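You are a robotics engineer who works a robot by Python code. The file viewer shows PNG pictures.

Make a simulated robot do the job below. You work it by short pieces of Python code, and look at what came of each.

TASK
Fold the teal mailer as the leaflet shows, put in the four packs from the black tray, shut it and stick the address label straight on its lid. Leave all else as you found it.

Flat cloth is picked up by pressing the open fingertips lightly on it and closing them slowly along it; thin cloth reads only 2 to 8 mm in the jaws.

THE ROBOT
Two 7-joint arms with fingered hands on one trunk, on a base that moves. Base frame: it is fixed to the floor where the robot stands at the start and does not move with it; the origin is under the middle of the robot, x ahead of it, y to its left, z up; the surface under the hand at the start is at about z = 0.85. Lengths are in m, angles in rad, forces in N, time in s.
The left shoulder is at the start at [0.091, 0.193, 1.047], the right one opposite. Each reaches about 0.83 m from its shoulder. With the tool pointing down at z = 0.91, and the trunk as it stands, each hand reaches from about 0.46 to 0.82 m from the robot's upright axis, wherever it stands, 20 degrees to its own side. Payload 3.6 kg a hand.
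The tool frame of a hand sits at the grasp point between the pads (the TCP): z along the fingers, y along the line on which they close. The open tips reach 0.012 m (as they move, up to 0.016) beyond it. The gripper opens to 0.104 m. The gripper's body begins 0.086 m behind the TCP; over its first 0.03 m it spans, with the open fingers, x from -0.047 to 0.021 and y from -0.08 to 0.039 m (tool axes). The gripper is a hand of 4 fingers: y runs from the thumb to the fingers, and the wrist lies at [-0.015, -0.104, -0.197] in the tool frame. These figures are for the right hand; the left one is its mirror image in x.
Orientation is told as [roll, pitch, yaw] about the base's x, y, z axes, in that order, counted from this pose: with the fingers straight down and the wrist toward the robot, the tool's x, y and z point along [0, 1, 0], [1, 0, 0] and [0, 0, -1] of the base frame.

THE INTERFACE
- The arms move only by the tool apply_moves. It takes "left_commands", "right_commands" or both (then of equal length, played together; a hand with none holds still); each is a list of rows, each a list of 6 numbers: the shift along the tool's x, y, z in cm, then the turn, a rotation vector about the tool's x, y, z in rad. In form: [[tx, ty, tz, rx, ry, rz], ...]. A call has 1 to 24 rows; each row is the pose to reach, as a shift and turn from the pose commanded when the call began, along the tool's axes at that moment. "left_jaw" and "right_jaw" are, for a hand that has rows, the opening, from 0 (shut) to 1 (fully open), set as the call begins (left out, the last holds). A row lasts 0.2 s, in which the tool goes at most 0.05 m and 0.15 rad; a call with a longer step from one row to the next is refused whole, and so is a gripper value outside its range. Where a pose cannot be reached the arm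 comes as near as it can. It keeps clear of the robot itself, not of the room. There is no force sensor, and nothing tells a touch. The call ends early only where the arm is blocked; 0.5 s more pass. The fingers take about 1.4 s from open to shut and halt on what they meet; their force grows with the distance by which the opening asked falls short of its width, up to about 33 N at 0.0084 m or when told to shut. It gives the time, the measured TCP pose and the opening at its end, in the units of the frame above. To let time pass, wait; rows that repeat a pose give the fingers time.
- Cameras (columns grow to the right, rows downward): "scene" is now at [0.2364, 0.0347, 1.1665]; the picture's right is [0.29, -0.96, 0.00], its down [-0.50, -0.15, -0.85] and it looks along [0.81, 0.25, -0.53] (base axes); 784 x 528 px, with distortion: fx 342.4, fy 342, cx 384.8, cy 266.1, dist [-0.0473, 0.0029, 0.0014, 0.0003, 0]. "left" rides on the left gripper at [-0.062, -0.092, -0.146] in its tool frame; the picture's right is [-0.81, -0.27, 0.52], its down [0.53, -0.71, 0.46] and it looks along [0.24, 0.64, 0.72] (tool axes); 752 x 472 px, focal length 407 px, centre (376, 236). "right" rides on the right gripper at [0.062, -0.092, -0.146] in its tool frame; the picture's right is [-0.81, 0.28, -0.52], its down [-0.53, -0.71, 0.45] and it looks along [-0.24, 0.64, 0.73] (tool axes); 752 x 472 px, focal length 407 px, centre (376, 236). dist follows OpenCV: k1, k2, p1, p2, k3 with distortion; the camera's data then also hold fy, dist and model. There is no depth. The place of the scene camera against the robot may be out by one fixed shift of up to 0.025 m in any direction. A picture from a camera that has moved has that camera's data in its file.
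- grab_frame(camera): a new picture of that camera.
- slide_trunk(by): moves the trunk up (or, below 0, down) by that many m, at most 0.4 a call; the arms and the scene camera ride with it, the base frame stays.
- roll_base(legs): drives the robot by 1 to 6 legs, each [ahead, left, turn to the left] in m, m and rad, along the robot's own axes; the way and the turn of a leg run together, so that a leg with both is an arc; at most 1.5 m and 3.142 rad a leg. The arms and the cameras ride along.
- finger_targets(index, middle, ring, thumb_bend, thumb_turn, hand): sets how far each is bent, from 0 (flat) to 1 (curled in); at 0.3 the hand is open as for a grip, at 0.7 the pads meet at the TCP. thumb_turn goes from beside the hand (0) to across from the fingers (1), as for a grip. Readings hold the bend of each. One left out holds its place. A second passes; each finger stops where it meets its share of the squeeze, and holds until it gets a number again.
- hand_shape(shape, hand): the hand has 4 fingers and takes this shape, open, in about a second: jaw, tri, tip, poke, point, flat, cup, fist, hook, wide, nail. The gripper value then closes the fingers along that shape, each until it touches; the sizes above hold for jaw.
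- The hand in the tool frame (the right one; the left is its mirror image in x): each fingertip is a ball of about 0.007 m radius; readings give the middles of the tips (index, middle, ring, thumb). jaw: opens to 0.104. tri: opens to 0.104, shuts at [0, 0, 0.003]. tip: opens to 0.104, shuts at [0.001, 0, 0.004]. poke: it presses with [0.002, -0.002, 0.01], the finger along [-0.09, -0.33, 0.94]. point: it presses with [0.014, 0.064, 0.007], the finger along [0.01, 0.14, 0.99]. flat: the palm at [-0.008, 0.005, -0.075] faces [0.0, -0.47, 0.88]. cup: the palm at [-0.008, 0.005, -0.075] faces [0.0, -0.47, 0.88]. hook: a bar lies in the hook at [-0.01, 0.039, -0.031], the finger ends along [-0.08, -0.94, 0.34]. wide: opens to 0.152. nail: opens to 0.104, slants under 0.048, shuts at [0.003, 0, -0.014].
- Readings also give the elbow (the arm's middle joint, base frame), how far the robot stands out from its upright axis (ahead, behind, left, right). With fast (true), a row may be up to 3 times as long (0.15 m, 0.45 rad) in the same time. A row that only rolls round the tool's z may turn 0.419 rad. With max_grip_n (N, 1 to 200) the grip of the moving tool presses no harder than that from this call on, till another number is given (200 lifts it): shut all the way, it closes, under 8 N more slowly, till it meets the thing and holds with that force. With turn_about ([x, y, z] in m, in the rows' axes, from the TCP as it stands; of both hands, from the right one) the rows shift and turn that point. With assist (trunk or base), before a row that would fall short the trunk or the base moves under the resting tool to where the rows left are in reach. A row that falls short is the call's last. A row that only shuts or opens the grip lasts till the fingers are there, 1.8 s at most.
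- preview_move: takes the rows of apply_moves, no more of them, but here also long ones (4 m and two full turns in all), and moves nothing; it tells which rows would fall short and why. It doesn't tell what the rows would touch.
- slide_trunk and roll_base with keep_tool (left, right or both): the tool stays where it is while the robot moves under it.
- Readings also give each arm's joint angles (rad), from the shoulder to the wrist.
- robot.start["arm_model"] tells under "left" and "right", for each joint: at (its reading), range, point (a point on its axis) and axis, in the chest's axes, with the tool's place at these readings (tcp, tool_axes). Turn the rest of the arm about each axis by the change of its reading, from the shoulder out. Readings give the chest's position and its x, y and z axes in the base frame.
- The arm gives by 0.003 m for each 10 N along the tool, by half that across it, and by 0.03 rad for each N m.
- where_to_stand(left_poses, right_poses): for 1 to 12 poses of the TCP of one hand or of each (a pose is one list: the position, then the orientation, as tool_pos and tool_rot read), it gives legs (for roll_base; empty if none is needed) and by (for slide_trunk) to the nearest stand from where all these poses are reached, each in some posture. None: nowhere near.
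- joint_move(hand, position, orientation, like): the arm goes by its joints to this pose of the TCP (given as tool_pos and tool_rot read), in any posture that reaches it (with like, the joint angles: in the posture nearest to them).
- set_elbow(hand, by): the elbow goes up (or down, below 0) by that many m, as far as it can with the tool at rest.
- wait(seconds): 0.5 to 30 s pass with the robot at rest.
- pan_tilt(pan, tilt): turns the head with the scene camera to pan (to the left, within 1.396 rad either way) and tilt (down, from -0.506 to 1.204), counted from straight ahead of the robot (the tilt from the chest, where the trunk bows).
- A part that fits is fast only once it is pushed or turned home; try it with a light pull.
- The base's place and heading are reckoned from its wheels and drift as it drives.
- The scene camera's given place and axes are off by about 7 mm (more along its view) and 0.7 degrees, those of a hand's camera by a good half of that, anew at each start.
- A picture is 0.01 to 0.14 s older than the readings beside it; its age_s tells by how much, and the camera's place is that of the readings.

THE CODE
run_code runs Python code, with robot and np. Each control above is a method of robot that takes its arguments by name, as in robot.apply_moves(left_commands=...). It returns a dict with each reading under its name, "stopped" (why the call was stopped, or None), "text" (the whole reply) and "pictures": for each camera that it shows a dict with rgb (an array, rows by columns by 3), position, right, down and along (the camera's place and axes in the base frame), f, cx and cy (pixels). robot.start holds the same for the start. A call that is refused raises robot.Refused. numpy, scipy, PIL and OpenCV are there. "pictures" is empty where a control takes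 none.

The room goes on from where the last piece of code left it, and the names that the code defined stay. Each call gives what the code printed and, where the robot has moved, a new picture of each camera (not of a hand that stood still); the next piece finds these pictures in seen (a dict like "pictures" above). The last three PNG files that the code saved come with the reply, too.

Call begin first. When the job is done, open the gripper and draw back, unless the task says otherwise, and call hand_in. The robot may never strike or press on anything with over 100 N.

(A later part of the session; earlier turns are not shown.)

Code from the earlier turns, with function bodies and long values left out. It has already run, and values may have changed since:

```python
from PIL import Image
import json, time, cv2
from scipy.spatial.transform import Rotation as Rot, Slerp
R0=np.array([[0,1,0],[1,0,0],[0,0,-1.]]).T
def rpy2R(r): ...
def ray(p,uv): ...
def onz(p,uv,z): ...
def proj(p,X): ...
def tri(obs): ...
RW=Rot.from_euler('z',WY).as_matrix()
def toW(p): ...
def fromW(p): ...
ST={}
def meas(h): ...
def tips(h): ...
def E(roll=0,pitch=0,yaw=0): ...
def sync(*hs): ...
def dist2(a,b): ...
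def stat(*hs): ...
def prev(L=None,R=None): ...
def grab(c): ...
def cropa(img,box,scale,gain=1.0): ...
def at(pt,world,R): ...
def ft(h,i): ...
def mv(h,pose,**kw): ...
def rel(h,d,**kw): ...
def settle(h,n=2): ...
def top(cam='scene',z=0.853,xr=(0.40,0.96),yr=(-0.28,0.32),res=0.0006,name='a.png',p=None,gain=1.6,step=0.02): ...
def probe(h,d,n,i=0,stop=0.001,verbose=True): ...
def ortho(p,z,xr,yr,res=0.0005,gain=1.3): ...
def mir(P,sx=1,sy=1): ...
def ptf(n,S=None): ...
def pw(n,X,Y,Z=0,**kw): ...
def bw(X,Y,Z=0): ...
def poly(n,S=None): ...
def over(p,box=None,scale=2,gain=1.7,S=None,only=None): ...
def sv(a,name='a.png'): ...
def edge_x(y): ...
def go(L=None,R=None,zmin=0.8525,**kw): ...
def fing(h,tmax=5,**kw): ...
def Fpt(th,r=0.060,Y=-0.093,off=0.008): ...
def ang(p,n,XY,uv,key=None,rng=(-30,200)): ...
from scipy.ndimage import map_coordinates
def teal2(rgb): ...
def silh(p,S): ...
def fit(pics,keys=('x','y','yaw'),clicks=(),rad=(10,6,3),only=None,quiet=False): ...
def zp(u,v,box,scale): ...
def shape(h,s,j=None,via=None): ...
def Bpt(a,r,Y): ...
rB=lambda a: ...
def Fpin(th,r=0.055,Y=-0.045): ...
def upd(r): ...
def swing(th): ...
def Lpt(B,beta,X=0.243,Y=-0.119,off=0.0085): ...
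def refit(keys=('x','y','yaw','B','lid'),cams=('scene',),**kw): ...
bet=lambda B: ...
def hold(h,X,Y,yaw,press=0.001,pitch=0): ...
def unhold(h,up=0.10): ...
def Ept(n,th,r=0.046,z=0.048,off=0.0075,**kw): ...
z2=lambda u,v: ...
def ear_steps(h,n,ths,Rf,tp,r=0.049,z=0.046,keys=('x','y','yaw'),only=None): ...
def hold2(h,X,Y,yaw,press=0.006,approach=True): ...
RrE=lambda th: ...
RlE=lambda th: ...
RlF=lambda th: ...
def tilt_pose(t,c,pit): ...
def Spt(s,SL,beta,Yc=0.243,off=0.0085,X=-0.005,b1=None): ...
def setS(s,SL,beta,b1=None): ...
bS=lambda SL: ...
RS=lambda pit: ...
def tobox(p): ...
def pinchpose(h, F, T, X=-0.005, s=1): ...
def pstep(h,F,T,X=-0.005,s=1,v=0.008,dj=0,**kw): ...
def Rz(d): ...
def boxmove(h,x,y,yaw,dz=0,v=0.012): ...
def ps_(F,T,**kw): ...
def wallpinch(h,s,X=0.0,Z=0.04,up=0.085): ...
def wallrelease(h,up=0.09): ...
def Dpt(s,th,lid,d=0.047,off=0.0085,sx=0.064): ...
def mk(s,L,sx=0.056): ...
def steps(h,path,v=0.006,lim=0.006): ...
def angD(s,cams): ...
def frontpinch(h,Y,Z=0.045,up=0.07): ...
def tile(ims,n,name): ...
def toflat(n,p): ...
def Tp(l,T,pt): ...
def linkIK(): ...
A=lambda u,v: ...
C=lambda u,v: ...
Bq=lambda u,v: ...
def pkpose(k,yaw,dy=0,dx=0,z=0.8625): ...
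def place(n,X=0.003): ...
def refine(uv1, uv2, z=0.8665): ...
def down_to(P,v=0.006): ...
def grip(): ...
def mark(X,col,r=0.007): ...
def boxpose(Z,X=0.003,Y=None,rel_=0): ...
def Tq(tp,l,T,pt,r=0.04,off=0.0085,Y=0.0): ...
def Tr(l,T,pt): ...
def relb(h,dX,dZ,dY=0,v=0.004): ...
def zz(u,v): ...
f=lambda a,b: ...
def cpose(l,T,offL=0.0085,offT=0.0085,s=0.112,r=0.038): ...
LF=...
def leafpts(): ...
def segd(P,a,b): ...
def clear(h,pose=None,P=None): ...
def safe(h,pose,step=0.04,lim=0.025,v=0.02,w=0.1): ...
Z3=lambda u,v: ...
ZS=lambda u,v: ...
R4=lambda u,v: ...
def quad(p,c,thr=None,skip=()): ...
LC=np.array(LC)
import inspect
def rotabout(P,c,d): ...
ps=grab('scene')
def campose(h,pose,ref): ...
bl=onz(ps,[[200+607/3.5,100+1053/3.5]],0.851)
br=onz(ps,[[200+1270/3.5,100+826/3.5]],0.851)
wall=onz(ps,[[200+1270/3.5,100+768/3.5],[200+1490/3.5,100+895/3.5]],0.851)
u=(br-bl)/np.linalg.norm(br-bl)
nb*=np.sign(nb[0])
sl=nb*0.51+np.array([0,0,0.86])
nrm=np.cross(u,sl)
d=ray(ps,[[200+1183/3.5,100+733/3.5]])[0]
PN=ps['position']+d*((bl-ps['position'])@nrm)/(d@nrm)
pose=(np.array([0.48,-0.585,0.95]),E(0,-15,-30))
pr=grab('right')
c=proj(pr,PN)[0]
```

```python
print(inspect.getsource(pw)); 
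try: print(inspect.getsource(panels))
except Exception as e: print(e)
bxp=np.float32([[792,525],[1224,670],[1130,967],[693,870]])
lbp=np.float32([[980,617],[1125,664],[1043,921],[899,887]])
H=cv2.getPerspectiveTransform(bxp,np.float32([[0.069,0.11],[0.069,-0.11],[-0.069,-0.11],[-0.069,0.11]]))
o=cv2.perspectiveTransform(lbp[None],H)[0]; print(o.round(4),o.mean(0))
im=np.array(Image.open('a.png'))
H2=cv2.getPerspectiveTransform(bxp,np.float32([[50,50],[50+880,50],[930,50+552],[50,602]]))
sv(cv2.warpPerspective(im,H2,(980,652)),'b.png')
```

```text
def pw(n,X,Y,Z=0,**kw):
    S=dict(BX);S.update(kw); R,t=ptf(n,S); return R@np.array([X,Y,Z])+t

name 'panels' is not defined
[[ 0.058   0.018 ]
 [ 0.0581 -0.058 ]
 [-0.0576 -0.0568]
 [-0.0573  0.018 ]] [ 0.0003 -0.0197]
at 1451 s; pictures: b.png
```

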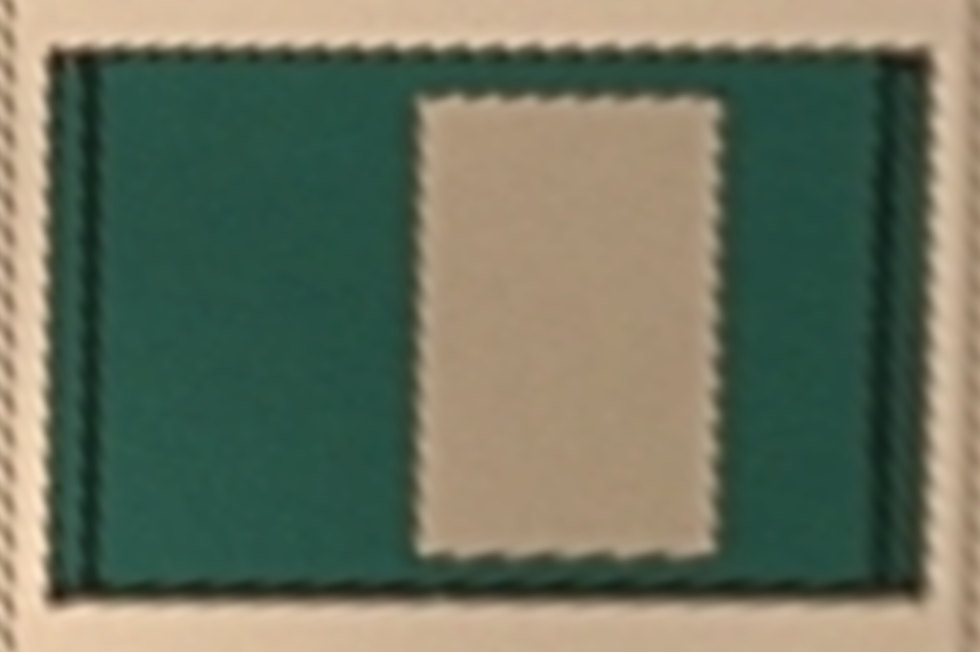

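```python
LT=(0.0,-0.020)
safe('right',(np.array([0.36,-0.44,1.0]),E(0,0,25)))
upd(robot.pan_tilt(pan=0,tilt=0.6))
AM=robot.start['arm_model']
import pprint; pprint.pprint(AM['left'],width=200)
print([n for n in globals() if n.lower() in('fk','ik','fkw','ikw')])
```

```text
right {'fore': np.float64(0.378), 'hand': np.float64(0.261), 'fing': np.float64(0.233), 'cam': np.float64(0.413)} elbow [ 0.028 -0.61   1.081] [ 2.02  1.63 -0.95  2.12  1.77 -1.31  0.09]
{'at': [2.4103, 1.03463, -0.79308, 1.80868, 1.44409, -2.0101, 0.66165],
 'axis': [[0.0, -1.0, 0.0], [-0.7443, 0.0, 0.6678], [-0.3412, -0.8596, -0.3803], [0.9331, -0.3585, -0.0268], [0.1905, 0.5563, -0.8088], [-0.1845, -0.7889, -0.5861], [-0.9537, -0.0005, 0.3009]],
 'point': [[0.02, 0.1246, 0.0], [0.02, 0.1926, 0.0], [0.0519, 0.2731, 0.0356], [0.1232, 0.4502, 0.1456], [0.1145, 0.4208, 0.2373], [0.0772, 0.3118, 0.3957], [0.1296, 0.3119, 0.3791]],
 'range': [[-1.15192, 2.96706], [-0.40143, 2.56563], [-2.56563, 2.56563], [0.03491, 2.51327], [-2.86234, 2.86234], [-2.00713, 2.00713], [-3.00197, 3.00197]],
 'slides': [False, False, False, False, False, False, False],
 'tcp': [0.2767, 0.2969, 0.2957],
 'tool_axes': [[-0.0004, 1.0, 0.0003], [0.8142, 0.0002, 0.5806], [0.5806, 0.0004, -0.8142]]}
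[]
at 1459 s; pictures: scene, right
```

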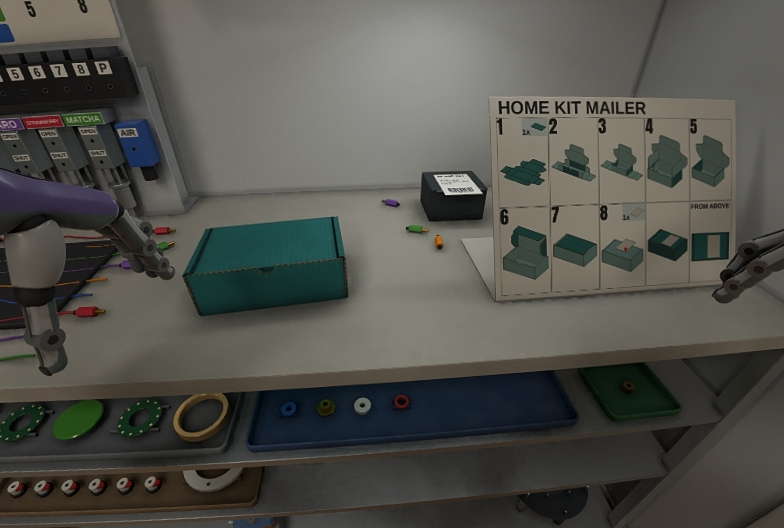

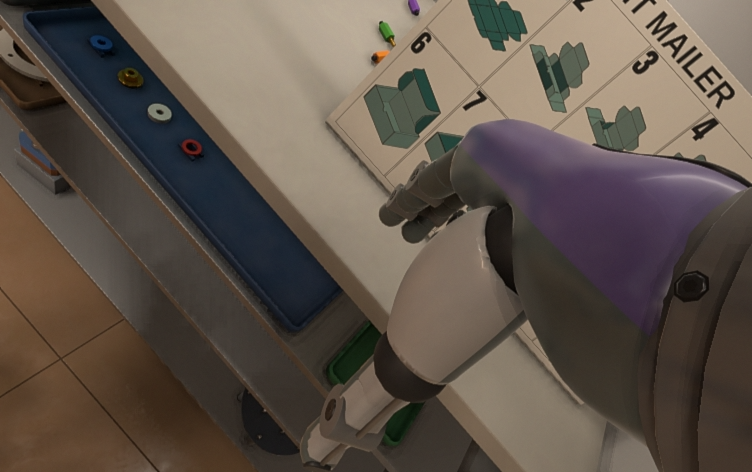

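```python
from scipy.optimize import least_squares
def FK(h,q,shift=(0,0,0)):
    M=AM[h]; R=np.eye(3); t=np.zeros(3); pts=[]
    for i in range(7):
        a=np.array(M['axis'][i]); a/=np.linalg.norm(a); p=np.array(M['point'][i]); pts.append(R@p+t)
        Ri=Rot.from_rotvec(a*(q[i]-M['at'][i])).as_matrix(); ti=p-Ri@p
        t=R@ti+t; R=R@Ri
    C=np.array(ST['chest axes']).T; c=np.array(ST['chest position'])
    tw=lambda p: toW(C@p+c)+np.array(shift)
    U,_,V=np.linalg.svd(RW.T@C@R@np.array(M['tool_axes']).T)
    return tw(R@np.array(M['tcp'])+t),U@V,[tw(p) for p in pts]
for h in('left','right'):
    p,R,pts=FK(h,ST[h+'_joint angles']); print(h,(p-meas(h)[0]).round(4),np.degrees(dist2((p,R),meas(h))[1]).round(2),pts[3].round(3),toW(ST[h+'_elbow']).round(3),pts[1].round(3))
def IK(h,pose,q0,shift=(0,0,0),ez=None):
    lo,hi=np.array(AM[h]['range']).T; q0=np.clip(q0,lo+0.02,hi-0.02)
    def f(q):
        p,R,pts=FK(h,q,shift); r=[*(p-pose[0])*10,*Rot.from_matrix(R@pose[1].T).as_rotvec()*2,*(q-q0)*0.002]
        if ez is not None: r.append((pts[3][2]-ez)*0.5)
        return r
    s=least_squares(f,q0,bounds=(lo+0.01,hi-0.01)); p,R,pts=FK(h,s.x,shift)
    return s.x,np.linalg.norm(p-pose[0]),np.degrees(dist2((p,R),pose)[1]),pts
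def PU(head,tilt=5,roll=0):
    """palm-up rotation: tool z along heading, tilted down; tool y down"""
    z=np.array([np.cos(np.radians(tilt)),0,-np.sin(np.radians(tilt))]); x=np.array([0,-1.,0]); y=np.cross(z,x)
    return Rz(head)@np.c_[x,y,z]@Rot.from_euler('z',roll,degrees=True).as_matrix()
print(PU(0,0))
rng=np.random.default_rng(0); lo,hi=np.array(AM['left']['range']).T
for head in(-45,-30):
    sol=[]
    for k in range(25):
        q,e,a,pts=IK('left',(np.array([0.821,-0.24,0.9245]),PU(head)),lo+(hi-lo)*rng.random(7),shift=(0.145,0,0),ez=1.08)
        if e<0.002 and a<1 and not any(np.abs(q-s).max()<0.15 for s in sol): sol.append(q); print(head,q.round(2),'elbow',pts[3].round(3),'wrist',pts[5].round(3))
```

```text
left [-0.0006 -0.      0.0005] 0.11 [0.147 0.378 1.076] [0.147 0.378 1.077] [0.025 0.089 1.065]
right [ 0.0011  0.0001 -0.0001] 0.12 [ 0.029 -0.609  1.081] [ 0.028 -0.608  1.079] [ 0.022 -0.296  1.065]
[[ 0.  0.  1.]
 [-1.  0.  0.]
 [ 0. -1.  0.]]
-45 [ 2.24  0.11 -1.78  1.04 -1.59  0.61  0.24] elbow [0.483 0.093 1.08 ] wrist [ 0.678 -0.118  1.046]
-45 [ 2.53 -0.06 -2.42  1.04  2.53 -0.28  2.99] elbow [0.468 0.049 1.154] wrist [ 0.678 -0.118  1.046]
-45 [ 1.6  -0.39 -0.08  1.04  0.2  -1.31  2.71] elbow [ 0.426 -0.034  0.933] wrist [ 0.679 -0.118  1.046]
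-45 [ 2.24  0.11 -1.77  1.04  1.54 -0.61 -2.9 ] elbow [0.483 0.093 1.079] wrist [ 0.678 -0.118  1.046]
-30 [ 2.24  0.05 -1.76  1.1  -2.    0.76  0.8 ] elbow [0.482 0.073 1.08 ] wrist [ 0.651 -0.159  1.046]
-30 [ 2.24  0.05 -1.76  1.1   1.14 -0.75 -2.34] elbow [0.482 0.073 1.08 ] wrist [ 0.651 -0.159  1.046]
at 1459 s; pictures: none, as the robot has not moved
```

```python
HD=-33
q0=np.array(ST['left_joint angles'])
PA=(np.array([0.52,0.0,1.05]),PU(HD))
for seed in ([2.2,0.5,-1.5,2.0,1.2,-0.7,-2.3],[2.2,0.5,-1.5,2.0,-2.0,0.7,0.8]):
    q1,e,a,pts=IK('left',PA,np.array(seed),ez=1.08); print(q1.round(2),e,a,pts[3].round(3),pts[5].round(3))
    for t in np.linspace(0,1,7):
        p,R,pts=FK('left',q0+(q1-q0)*t); print('  ',p.round(3),'z',R[:,2].round(2),'cam',(p+R@[-0.062,-0.092,-0.146]).round(3),'wrist',pts[5].round(3))
    # onward: pick (base +0.145) and place (base +0.04)
    q,e,a,pts=IK('left',(np.array([0.821,-0.24,0.9245]),PU(HD)),q1,shift=(0.145,0,0),ez=1.08); print(' pick',q.round(2),round(e,4),round(a,1),pts[5].round(3))
    for sh in (0,0.04):
        q,e,a,pts=IK('left',(np.array([0.582,0.067,0.95]),Rz(11.5)@Rot.from_euler('y',12,degrees=True).as_matrix()@Rz(-4.5)@PU(HD)),q1,shift=(sh,0,0),ez=1.08); print(' place',q.round(2),round(e,4),round(a,1),pts[3].round(3),pts[5].round(3))
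```

```text
[ 2.2   0.97 -1.23  2.11  1.3  -1.17 -2.51] 1.2816579583657983e-07 4.343607578258925e-05 [0.224 0.331 1.08 ] [0.355 0.089 1.171]
   [0.399 0.131 1.001] z [-0.  0. -1.] cam [0.298 0.086 1.147] wrist [0.299 0.164 1.198]
   [0.415 0.13  0.998] z [ 0.16  0.26 -0.95] cam [0.282 0.101 1.121] wrist [0.31  0.153 1.194]
   [0.44  0.124 1.002] z [ 0.43  0.4  -0.81] cam [0.287 0.13  1.103] wrist [0.32  0.142 1.19 ]
   [0.469 0.109 1.012] z [ 0.72  0.35 -0.6 ] cam [0.314 0.157 1.097] wrist [0.33  0.13  1.185]
   [0.496 0.082 1.026] z [ 0.92  0.13 -0.37] cam [0.357 0.17  1.106] wrist [0.339 0.117 1.181]
   [0.514 0.044 1.04 ] z [ 0.96 -0.2  -0.18] cam [0.403 0.16  1.127] wrist [0.347 0.103 1.176]
   [ 0.52 -0.    1.05] z [ 0.84 -0.54 -0.09] cam [0.439 0.127 1.154] wrist [0.355 0.089 1.171]
 pick [ 2.24  0.06 -1.76  1.1   1.2  -0.72 -2.43] 0.0 0.0 [ 0.656 -0.151  1.046]
 place [ 2.24  0.99 -1.55  1.82  1.45 -0.98 -2.66] 0.0 0.0 [0.22  0.334 1.08 ] [0.435 0.141 1.101]
 place [ 2.26  1.09 -1.55  1.99  1.41 -0.99 -2.56] 0.0 0.0 [0.237 0.351 1.08 ] [0.435 0.141 1.101]
[ 2.2   0.98 -1.23  2.11 -1.84  1.17  0.63] 1.3119227432401066e-07 4.4363225346934196e-05 [0.224 0.331 1.08 ] [0.355 0.089 1.171]
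   [0.399 0.131 1.001] z [-0.  0. -1.] cam [0.298 0.086 1.147] wrist [0.299 0.164 1.198]
   [0.507 0.105 1.1  ] z [ 0.62 -0.02 -0.78] cam [0.333 0.075 1.148] wrist [0.31  0.153 1.194]
   [0.524 0.054 1.213] z [ 0.96 -0.09 -0.27] cam [0.354 0.067 1.146] wrist [0.32  0.142 1.19 ]
   [ 0.478 -0.022  1.256] z [ 0.94 -0.31  0.17] cam [0.373 0.065 1.134] wrist [0.33  0.13  1.185]
   [ 0.438 -0.082  1.204] z [ 0.76 -0.58  0.29] cam [0.398 0.077 1.121] wrist [0.339 0.117 1.181]
   [ 0.456 -0.079  1.106] z [ 0.7  -0.71  0.11] cam [0.426 0.101 1.126] wrist [0.347 0.104 1.176]
   [ 0.52 -0.    1.05] z [ 0.84 -0.54 -0.09] cam [0.439 0.127 1.154] wrist [0.355 0.089 1.171]
 pick [ 2.24  0.06 -1.76  1.1  -1.94  0.72  0.71] 0.0 0.0 [ 0.656 -0.151  1.046]
 place [ 2.25  1.   -1.55  1.82 -1.69  0.98  0.48] 0.0 0.0 [0.22  0.334 1.08 ] [0.435 0.141 1.101]
 place [ 2.26  1.09 -1.55  1.99 -1.73  0.99  0.58] 0.0 0.0 [0.237 0.351 1.08 ] [0.435 0.141 1.101]
at 1459 s; pictures: none, as the robot has not moved
```

```python
def jmove(h,pose,like):
    r=upd(robot.joint_move(hand=h,position=[float(v) for v in fromW(pose[0])],orientation=[float(v) for v in Rot.from_matrix(RW@pose[1]@R0.T).as_euler('xyz')],like=[float(v) for v in like]))
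    sync(h); print('stopped',r['stopped'],dist2(meas(h),pose)); stat(h); return r
rr=Rot.from_matrix(RW@PA[1]@R0.T).as_euler('xyz'); print(np.abs(RW.T@rpy2R(rr)-PA[1]).max())
rel('left',(0,0,0.04),v=0.02)
shape('left','tri',0.25)
r=jmove('left',PA,q1)
```

```text
4.440892098500626e-16
left tri [0.6, 0.6, 0.95, 0.6, 1.0] [[-0.0079, 0.0204, 0.0039], [0.0096, 0.0202, 0.0037], [0.0256, -0.0077, -0.0552], [0.0008, -0.0203, 0.003]]
stopped None (np.float64(0.0004471416692352217), np.float64(0.0038363412526049878))
left pos [ 0.5203 -0.0001  1.0497] rpy [  0.9  85.  147.7] err mm [0. 0. 0.] deg 0.0 gap 0.0267 bend [0.6, 0.6, 0.95, 0.6, 1.0] q [2.178, 0.972, -1.206, 2.11, -1.841, 1.182, 0.62]
at 1471 s; pictures: scene, left
```

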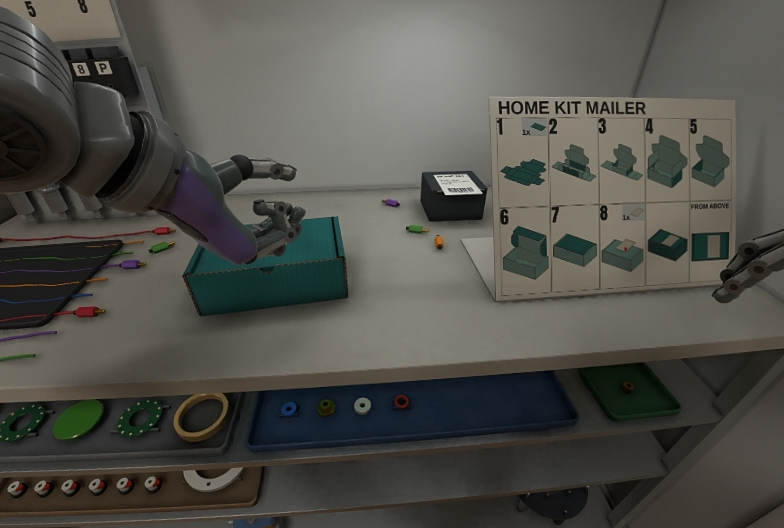

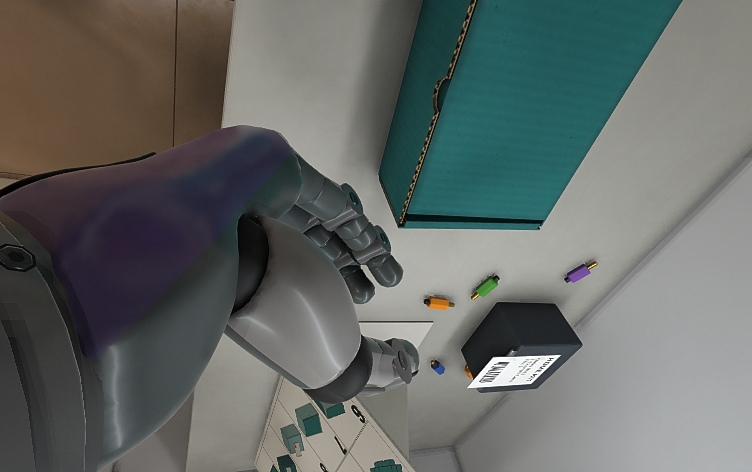

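```python
ps=grab('scene'); sv(cropa(ps['rgb'],(150,130,330,280),7,1.6),'a.png')
print(ST['stands out'])
r=upd(robot.roll_base(legs=[[0.14,0,0]])); sync('left','right'); print(r['stopped'],toW([*ST['robot x, y, heading'][:2],0]),ST['robot x, y, heading'])
stat(); print(clear('right'))
```

```text
[0.602, 0.285, 0.505, 0.57]
None [ 0.0744 -0.1061  0.    ] [0.1056, 0.2316, -0.275]
left pos [ 0.6593 -0.0011  1.0493] rpy [  2.6  85.  149.5] err mm [0. 0. 0.] deg 0.0 gap 0.0267 bend [0.6, 0.6, 0.95, 0.6, 1.0] q [2.178, 0.97, -1.206, 2.11, -1.841, 1.182, 0.623]
right pos [ 0.4986 -0.4419  0.9985] rpy [ 0.   0.  24.9] err mm [0. 0. 0.] deg 0.0 gap 0.0964 bend [0.31, 0.3, 0.3, 0.33, 0.97] q [2.019, 1.627, -0.956, 2.115, 1.768, -1.312, 0.094]
{'fore': np.float64(0.256), 'hand': np.float64(0.14), 'fing': np.float64(0.112), 'cam': np.float64(0.292)}
at 1475 s; pictures: scene, right, left, a.png
```

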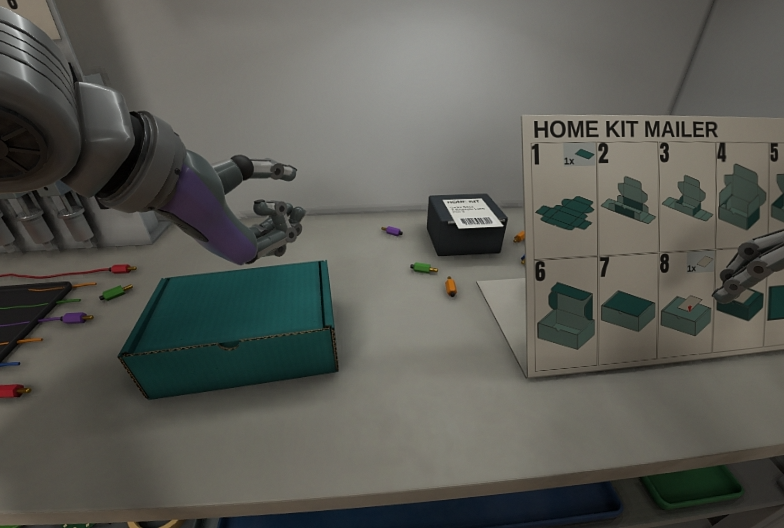

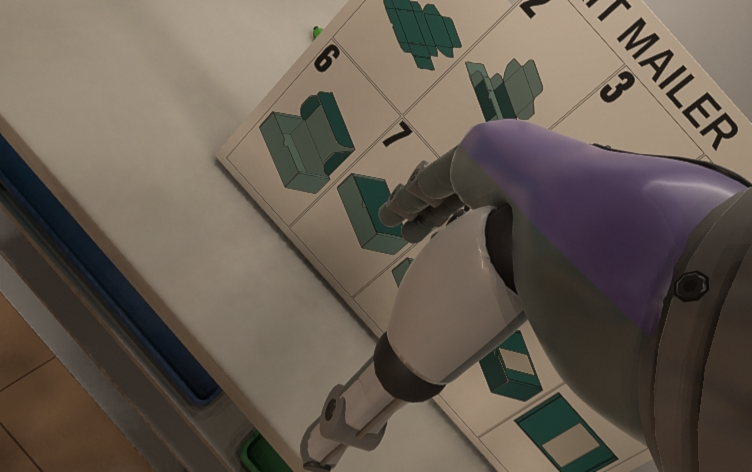

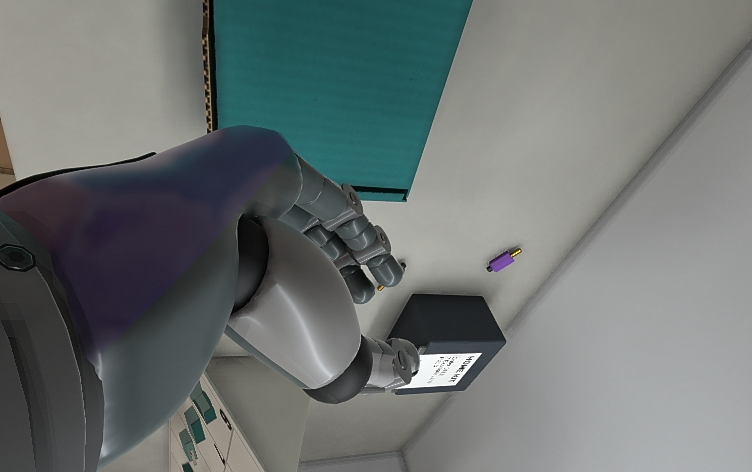

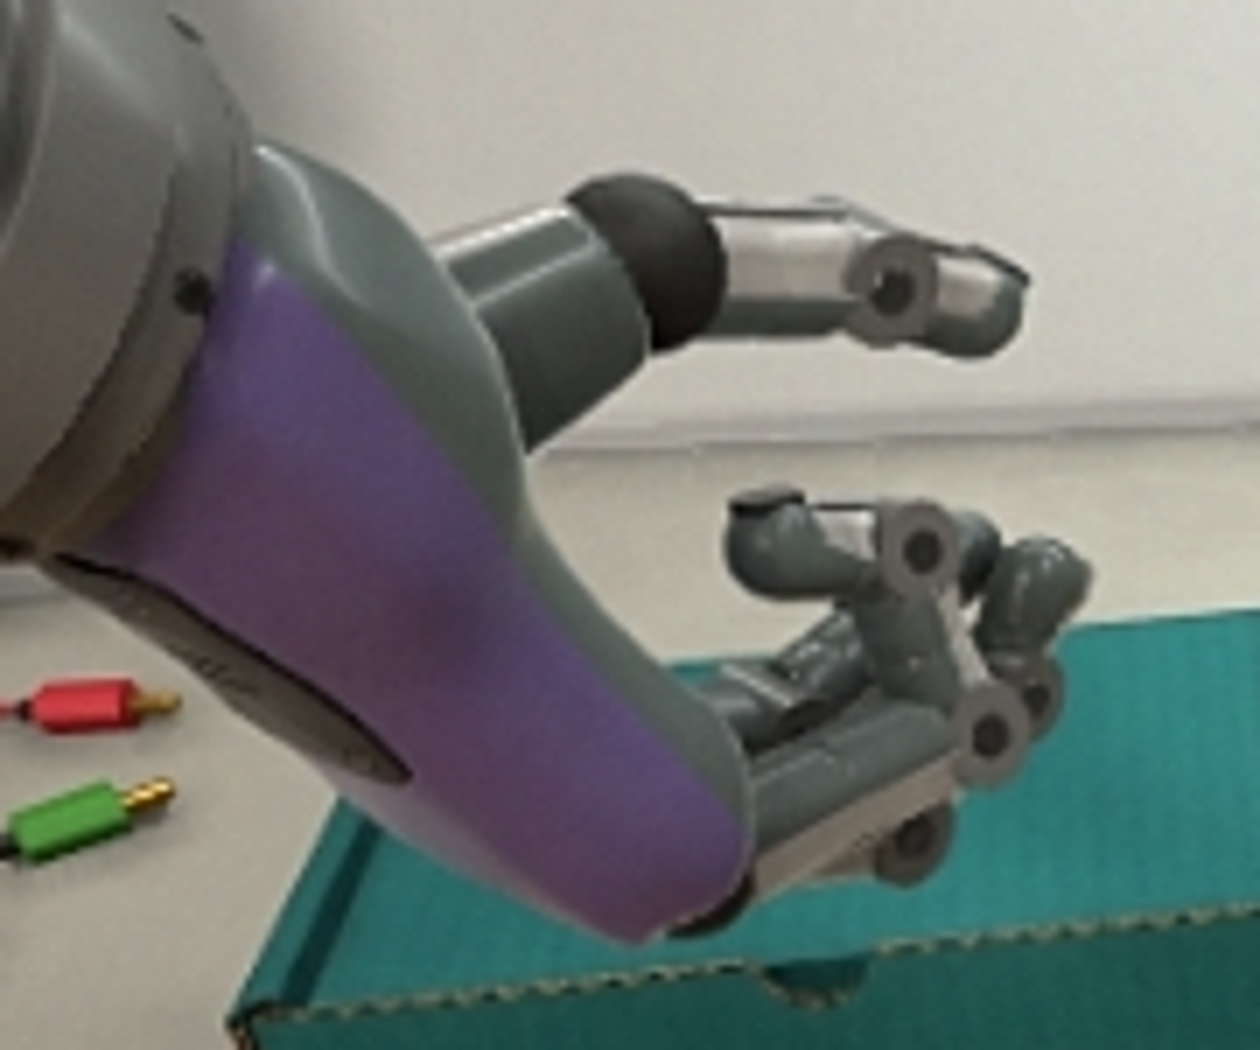

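```python
ps=grab('scene'); print('leaflet corner',onz(ps,[[527,377]],0.851),'foot',onz(ps,[[476.5,281]],0.852))
ps=refit(('x','y','yaw'),cams=('scene','left'))[0]
print(proj(ps,LC).round(1))
Pv=(np.array([0.745,-0.165,0.965]),PU(HD))
Pg=(np.array([0.821,-0.24,0.9245]),PU(HD))
prev(L=[(np.array([0.72,-0.12,1.02]),PU(HD)),Pv,Pg])
print(clear('left',Pv),clear('left',Pg))
ok=safe('left',(np.array([0.72,-0.12,1.02]),PU(HD))) and safe('left',Pv)
pl=grab('left'); ps=grab('scene')
print(proj(pl,LC).round(1))
sv(cropa(pl['rgb'],(330,220,630,472),5,1.1),'a.png')
```

```text
leaflet corner [ 0.5753 -0.2714  0.851 ] foot [ 0.7647 -0.2546  0.852 ]
fit {'x': 0.6371, 'y': 0.0718, 'yaw': 10.0} n 443 med px 1.51
[[440.2 199.4]
 [479.1 197.7]
 [501.2 225.6]
 [456.8 228.4]]
every row is in reach
left fingertips at the last pose, as now bent (base frame): [[0.797, -0.092, 0.905], [0.784, -0.103, 0.905], [0.734, -0.072, 0.937], [0.792, -0.099, 0.946]]
{'fore': np.float64(0.139), 'hand': np.float64(0.07), 'fing': np.float64(0.077), 'cam': np.float64(0.192)} {'fore': np.float64(0.034), 'hand': np.float64(0.032), 'fing': np.float64(0.08), 'cam': np.float64(0.122)}
left {'fore': np.float64(0.203), 'hand': np.float64(0.112), 'fing': np.float64(0.091), 'cam': np.float64(0.245)} elbow [0.445 0.226 1.071] [ 2.16  0.56 -1.31  1.82 -2.06  1.18  0.74]
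left {'fore': np.float64(0.141), 'hand': np.float64(0.071), 'fing': np.float64(0.077), 'cam': np.float64(0.194)} elbow [0.46  0.185 1.041] [ 2.07  0.41 -1.36  1.67 -2.19  1.09  0.76]
[[558.9 321.2]
 [508.5 375. ]
 [389.  381.4]
 [426.6 320.2]]
at 1486 s; pictures: scene, left, a.png
```

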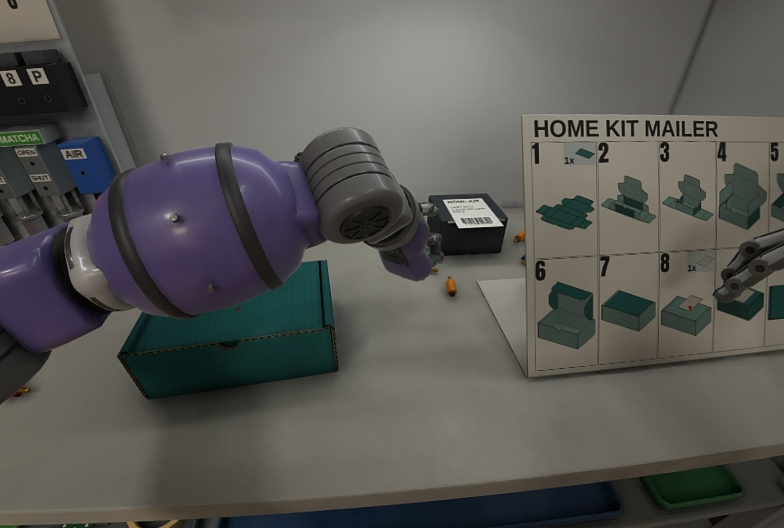

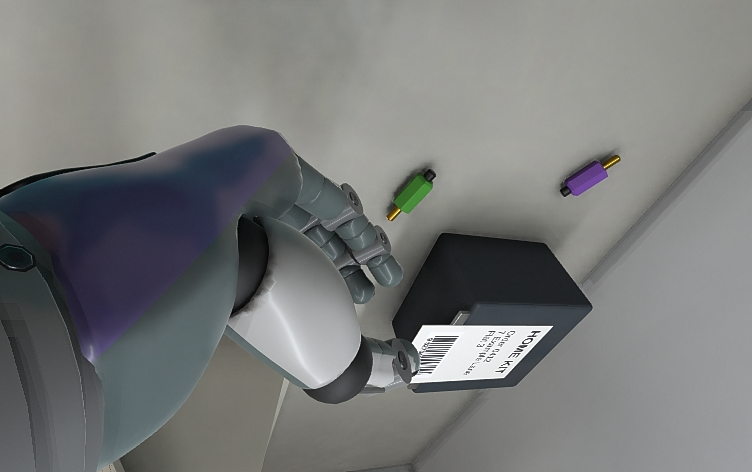

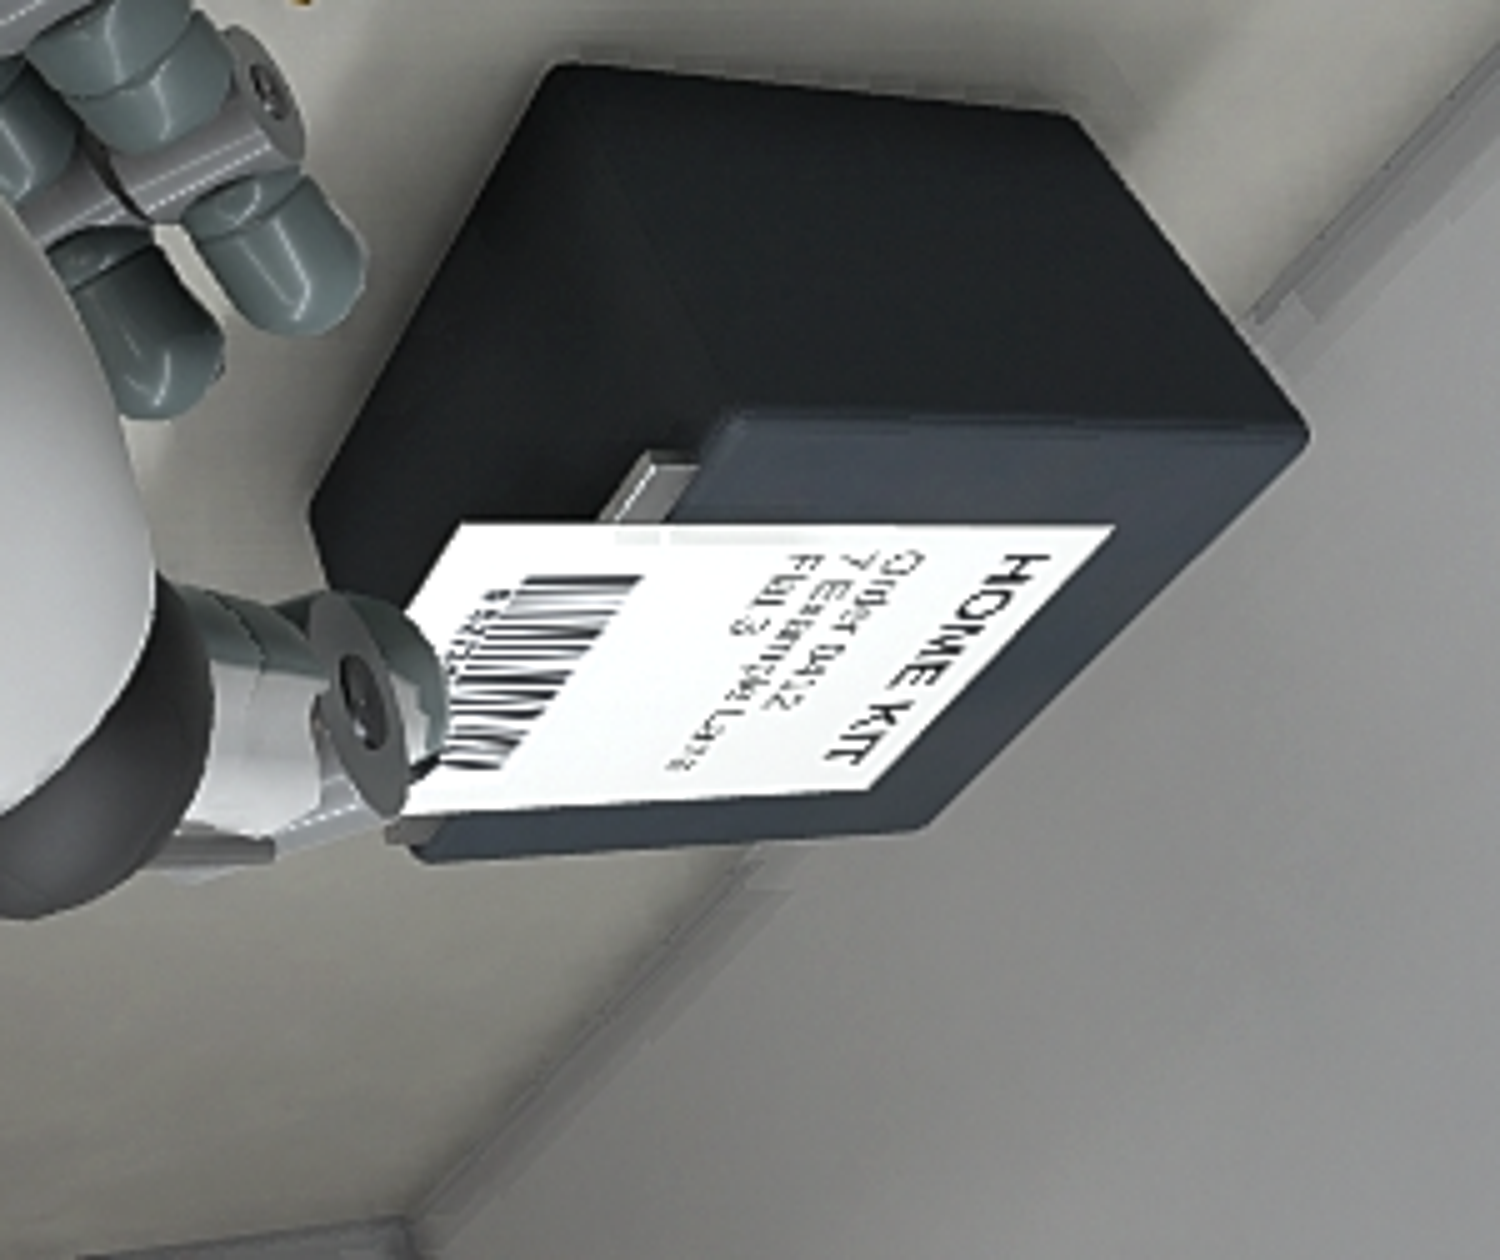

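```python
def edgepts(p,a,b,ctr,t0=0.08,t1=0.92,n=40,rad=3,con=40):
    g=p['rgb'].astype(float).mean(2); a,b=np.array(a,float),np.array(b,float); d=(b-a)/np.linalg.norm(b-a); nn=np.array([d[1],-d[0]]); nn*=np.sign((a-ctr)@nn); pts=[]
    for t in np.linspace(t0,t1,n):
        q=a+(b-a)*t; ss=np.arange(-rad,rad+0.01,0.25)
        if not(5<q[0]<g.shape[1]-5 and 5<q[1]<g.shape[0]-5): continue
        pr=map_coordinates(g,[q[1]+ss*nn[1],q[0]+ss*nn[0]],order=1)
        if pr[:3].mean()-pr[-3:].mean()<con or pr[:3].mean()<0.8*np.percentile(g[int(ctr[1])-8:int(ctr[1])+8,int(ctr[0])-8:int(ctr[0])+8],70): continue
        m=(pr[:3].mean()+pr[-3:].mean())/2; j=np.argmax(pr<m)
        if j>0: pts.append(q+nn*(ss[j-1]+0.25*(pr[j-1]-m)/(pr[j-1]-pr[j])))
    return np.array(pts).reshape(-1,2)
def lcorn(x,Lh=0.058,Wh=0.038):
    R=Rot.from_euler('xyz',x[3:6],degrees=True).as_matrix()
    return np.array(x[:3])+np.array([[Lh,Wh,0],[Lh,-Wh,0],[-Lh,-Wh,0],[-Lh,Wh,0]])@R.T
def lfit(pics,x0,free=(0,1,2,3,4,5),rads=(6,3,2.5),wts=None,size=False,quiet=False):
    x=np.r_[np.array(x0,float)[:6],0.058,0.038]; free=list(free)+([6,7] if size else []); wts=wts or [1]*len(pics)
    for rad in rads:
        obs=[]
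        for p,w in zip(pics,wts):
            c=proj(p,lcorn(x,x[6],x[7]))
            for i in range(4):
                e=edgepts(p,c[i],c[(i+1)%4],c.mean(0),rad=rad)
                if len(e)>3: obs.append((p,i,ray(p,e),w))
        def f(v):
            y=x.copy(); y[free]=v; C=lcorn(y,y[6],y[7]); r=[]
            for p,i,d,w in obs:
                n=np.cross(C[i]-p['position'],C[(i+1)%4]-p['position']); n/=np.linalg.norm(n); r+=list(w*(d@n)/np.linalg.norm(d,axis=1)*p['f'])
            return np.array(r)
        s=least_squares(f,x[free],loss='soft_l1',f_scale=0.3,x_scale=np.array([1e-3]*3+[1]*3+[1e-3]*2)[free]); x[free]=s.x
    if not quiet: print('label',x[:3].round(4),x[3:6].round(2),x[6:].round(4),'n',[len(o[2]) for o in obs],'med px %.2f'%np.median(np.abs(s.fun)))
    return x
def lover(p,x,box,scale=4,gain=1.1):
    im=np.ascontiguousarray(cropa(p['rgb'],box,scale,gain)); c=(proj(p,lcorn(x))-box[:2]+0.5)*scale
    cv2.polylines(im,[np.int32(np.round(c*8))],True,(255,0,0),1,cv2.LINE_AA,3); return im
pl1,ps1=pl,ps
safe('left',(np.array([0.765,-0.155,0.93]),PU(HD)))
pl2=grab('left')
x0=np.r_[LC.mean(0)[:2]+[-0.001,-0.006],0.9245,0,0,4.5]
xa=lfit([pl1,pl2],x0,free=(0,1,2,5)); xb=lfit([pl1,pl2],xa); xc=lfit([pl1,pl2,ps1],xa,free=(0,1,2,5)); xd=lfit([pl1,pl2],xa,free=(0,1,2,5),size=True);xe=lfit([pl2],xa,free=(0,1,2,5)); xf=lfit([pl1],xa,free=(0,1,2,5))
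tile([lover(pl1,xa,(380,280,600,420),4),lover(pl2,xa,(380,280,620,420),4)],1,'a.png')
print(lcorn(xa))
```

```text
left {'fore': np.float64(0.134), 'hand': np.float64(0.091), 'fing': np.float64(0.104), 'cam': np.float64(0.201)} elbow [0.458 0.183 1.026] [ 2.01  0.42 -1.4   1.59 -2.22  0.99  0.71]
label [ 0.8724 -0.2594  0.9251] [0.   0.   4.34] [0.058 0.038] n [40, 33, 11, 40, 40, 40, 40, 40] med px 0.30
label [ 0.8718 -0.2586  0.9256] [-0.22  0.55  3.55] [0.058 0.038] n [40, 34, 12, 40, 40, 40, 40, 40] med px 0.21
label [ 0.8705 -0.2582  0.9258] [0.   0.   4.27] [0.058 0.038] n [40, 33, 11, 40, 40, 40, 36, 40, 11, 40, 40, 40] med px 0.19
label [ 0.8702 -0.2574  0.9263] [0.   0.   4.42] [0.0564 0.038 ] n [40, 34, 12, 40, 40, 40, 40, 40] med px 0.21
label [ 0.8741 -0.2609  0.9244] [0.   0.   4.41] [0.058 0.038] n [40, 40, 40, 40] med px 0.19
label [ 0.8709 -0.2597  0.9248] [0.   0.   3.98] [0.058 0.038] n [40, 33, 11, 40] med px 0.21
[[ 0.9273 -0.2171  0.9251]
 [ 0.9331 -0.2929  0.9251]
 [ 0.8174 -0.3017  0.9251]
 [ 0.8117 -0.2259  0.9251]]
at 1489 s; pictures: scene, left, a.png
```

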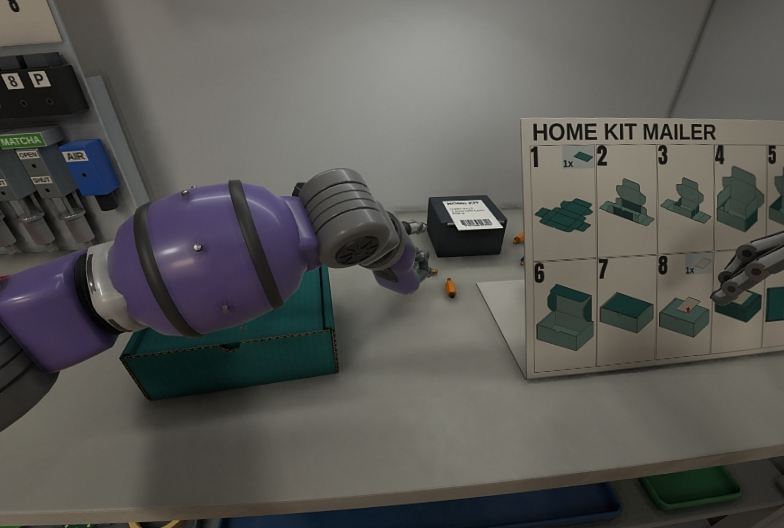

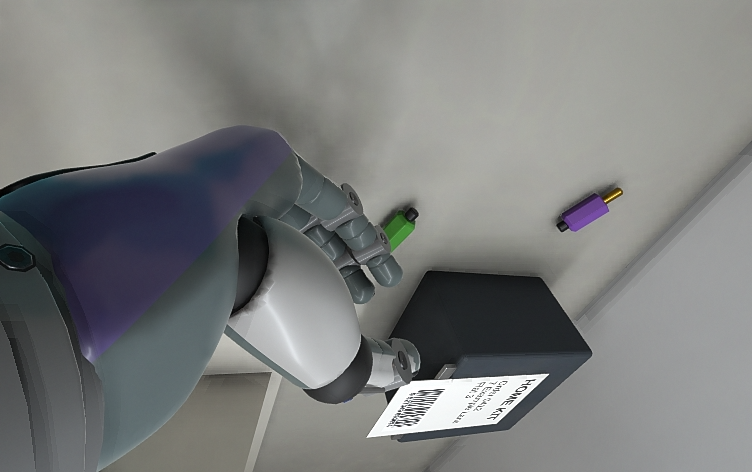

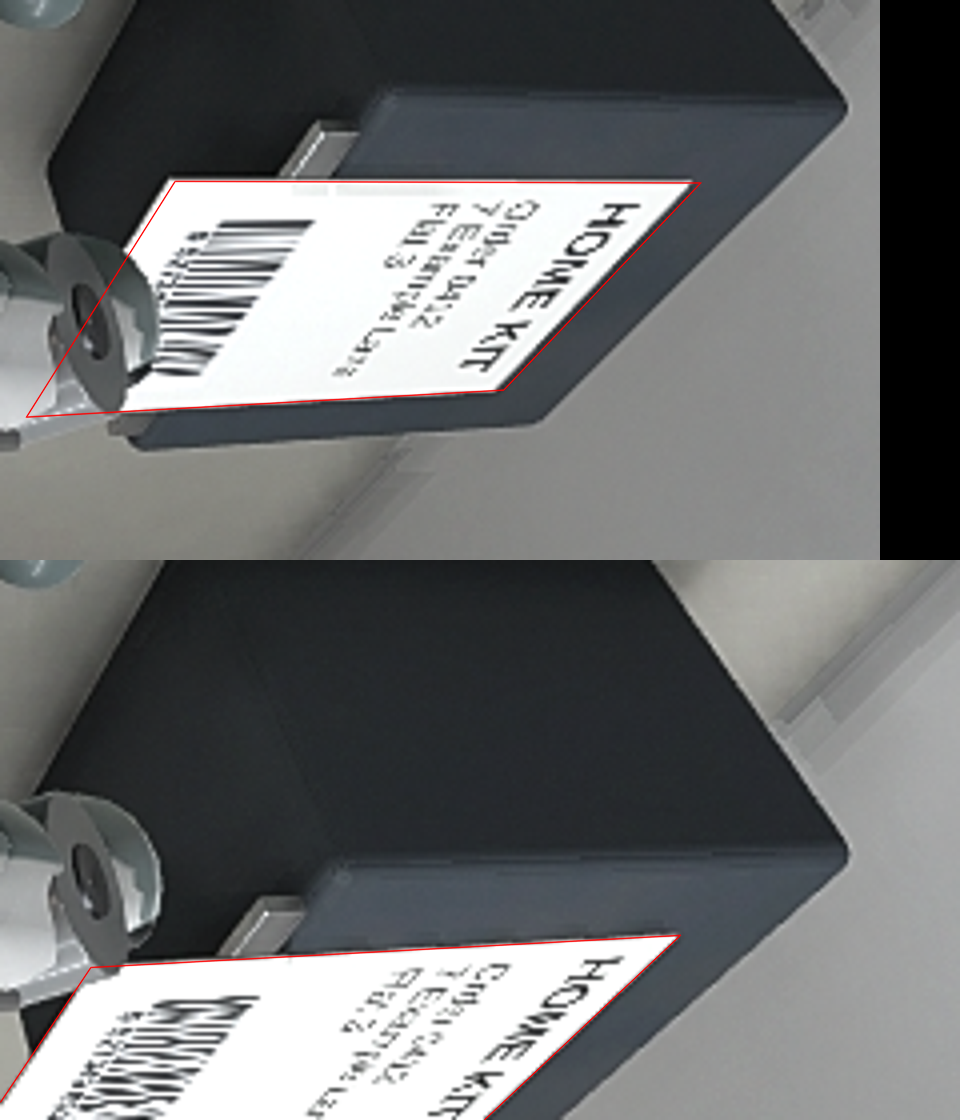

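```python
LX=xa.copy()
def tolab(p,x=None):
    x=LX if x is None else x; R=Rot.from_euler('xyz',x[3:6],degrees=True).as_matrix(); q=(np.atleast_2d(p)-x[:3])@R
    return np.c_[q[:,0]+0.058,0.038-q[:,1],q[:,2]]   # u from near edge, v from left edge, height
tile([cropa(pl1['rgb'],(435,295,485,335),16,1.3),cropa(pl2['rgb'],(420,350,470,390),16,1.3)],2,'a.png')
```

```text
at 1489 s; pictures: a.png
```

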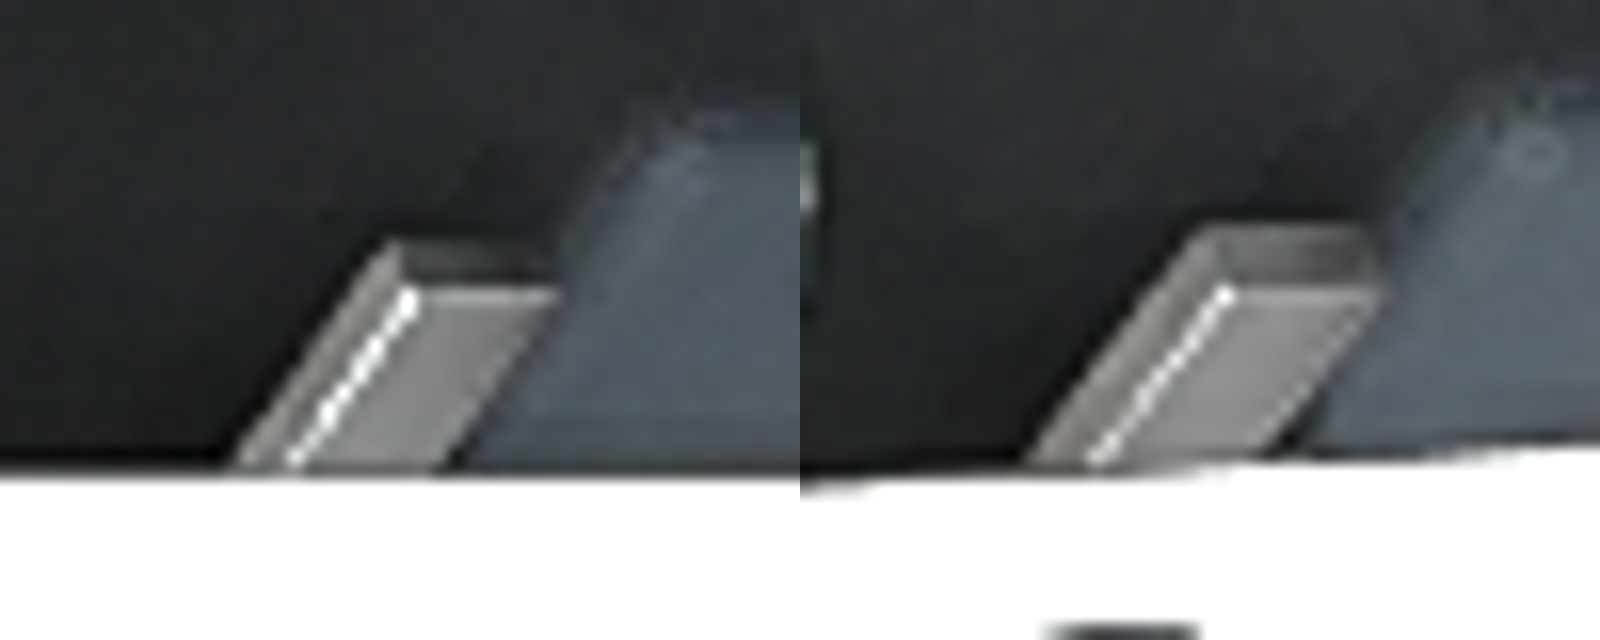

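```python
u1=np.array([435+408/16-0.5,295+293/16-0.5]); u2=np.array([420+(1225-800)/16-0.5,350+292/16-0.5])
X,res=tri([(pl1,u1),(pl2,u2)]); print(X,res,tolab(X))
for z in(0.9245,0.9235,0.922): print(z,tolab(onz(pl1,[u1],z)).round(4),tolab(onz(pl2,[u2],z)).round(4))
print('corner by pl1',tolab(onz(pl1,[[421.7,323.9]],0.9251)).round(4))
def fromlab(u,v,h=0,x=None):
    x=LX if x is None else x; R=Rot.from_euler('xyz',x[3:6],degrees=True).as_matrix(); return x[:3]+R@[u-0.058,0.038-v,h]
for hd in(-33,-28,-24):
    R=PU(hd); Pg=at((0.0008,0,0.0036),fromlab(0.012,0.015,0.0005),R)
    T=Pg[0]+np.array([[-0.0079,0.0075,0.004],[0.0096,0.0075,0.0037],[0.0008,-0.0075,0.003]])@R.T
    print(hd,tolab(T).round(4).tolist(),clear('left',Pg))
```

```text
[ 0.8364 -0.2136  0.9231] [array([1.2, 0.3]), array([-1.3, -0.4])] [[ 0.0256 -0.0104 -0.002 ]]
0.9245 [[ 0.023  -0.0125 -0.0006]] [[ 0.0251 -0.0123 -0.0006]]
0.9235 [[ 0.0241 -0.0112 -0.0016]] [[ 0.0263 -0.0105 -0.0016]]
0.922 [[ 0.0257 -0.0093 -0.0031]] [[ 0.0282 -0.0079 -0.0031]]
corner by pl1 [[-0.0015 -0.0009  0.    ]]
-33 [[0.0171, 0.0079, -0.007], [0.0062, 0.0217, -0.007], [0.012, 0.015, 0.008]] {'fore': np.float64(0.036), 'hand': np.float64(0.035), 'fing': np.float64(0.081), 'cam': np.float64(0.125)}
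-28 [[0.0164, 0.0075, -0.007], [0.0068, 0.0221, -0.007], [0.012, 0.015, 0.008]] {'fore': np.float64(0.025), 'hand': np.float64(0.023), 'fing': np.float64(0.077), 'cam': np.float64(0.115)}
-24 [[0.0159, 0.0072, -0.007], [0.0073, 0.0225, -0.007], [0.012, 0.015, 0.008]] {'fore': np.float64(0.015), 'hand': np.float64(0.014), 'fing': np.float64(0.074), 'cam': np.float64(0.107)}
at 1489 s; pictures: none, as the robot has not moved
```

```python
tG=np.array([0.0008,0,0.0036]); RG=PU(HD)
Pg=at(tG,fromlab(0.0105,0.016,0.0005),RG)
hv=np.array([np.cos(np.radians(HD)),np.sin(np.radians(HD)),0])
go(L=(None,None),lj=0.18,hold=4)
ok=safe('left',(Pg[0]-0.028*hv,RG),v=0.012,lim=0.02)
settle('left')
stat('left')
pl3=grab('left'); ps3=grab('scene')
x3=lfit([pl3],LX,free=(0,1,2,5)); x23=lfit([pl2,pl3],LX,free=(0,1,2,5))
print(tolab(tips('left')).round(4))
sv(lover(pl3,LX,(330,240,600,440),5),'a.png')
sv(cropa(ps3['rgb'],(380,160,540,300),7,1.4),'b.png')
```

```text
left {'fore': np.float64(0.058), 'hand': np.float64(0.039), 'fing': np.float64(0.069), 'cam': np.float64(0.134)} elbow [0.474 0.106 1.027] [ 2.02  0.16 -1.4   1.26 -2.22  0.95  0.65]
left pos [ 0.7986 -0.2231  0.926 ] rpy [ -1.3  85.4 145.8] err mm [1.3 0.1 0.1] deg 0.4 gap 0.0172 bend [0.62, 0.63, 0.95, 0.64, 1.0] q [2.019, 0.162, -1.403, 1.262, -2.227, 0.937, 0.646]
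label [ 0.8707 -0.2591  0.9261] [0.   0.   4.19] [0.058 0.038] n [40, 40, 9, 40] med px 0.23
label [ 0.8734 -0.2606  0.9247] [0.   0.   4.28] [0.058 0.038] n [40, 40, 40, 40, 40, 40, 9, 40] med px 0.22
[[-0.005  -0.0091 -0.0169]
 [-0.0157  0.0052 -0.0152]
 [-0.0716 -0.0164  0.0129]
 [-0.0096 -0.0012  0.0172]]
at 1497 s; pictures: scene, left, a.png, b.png
```

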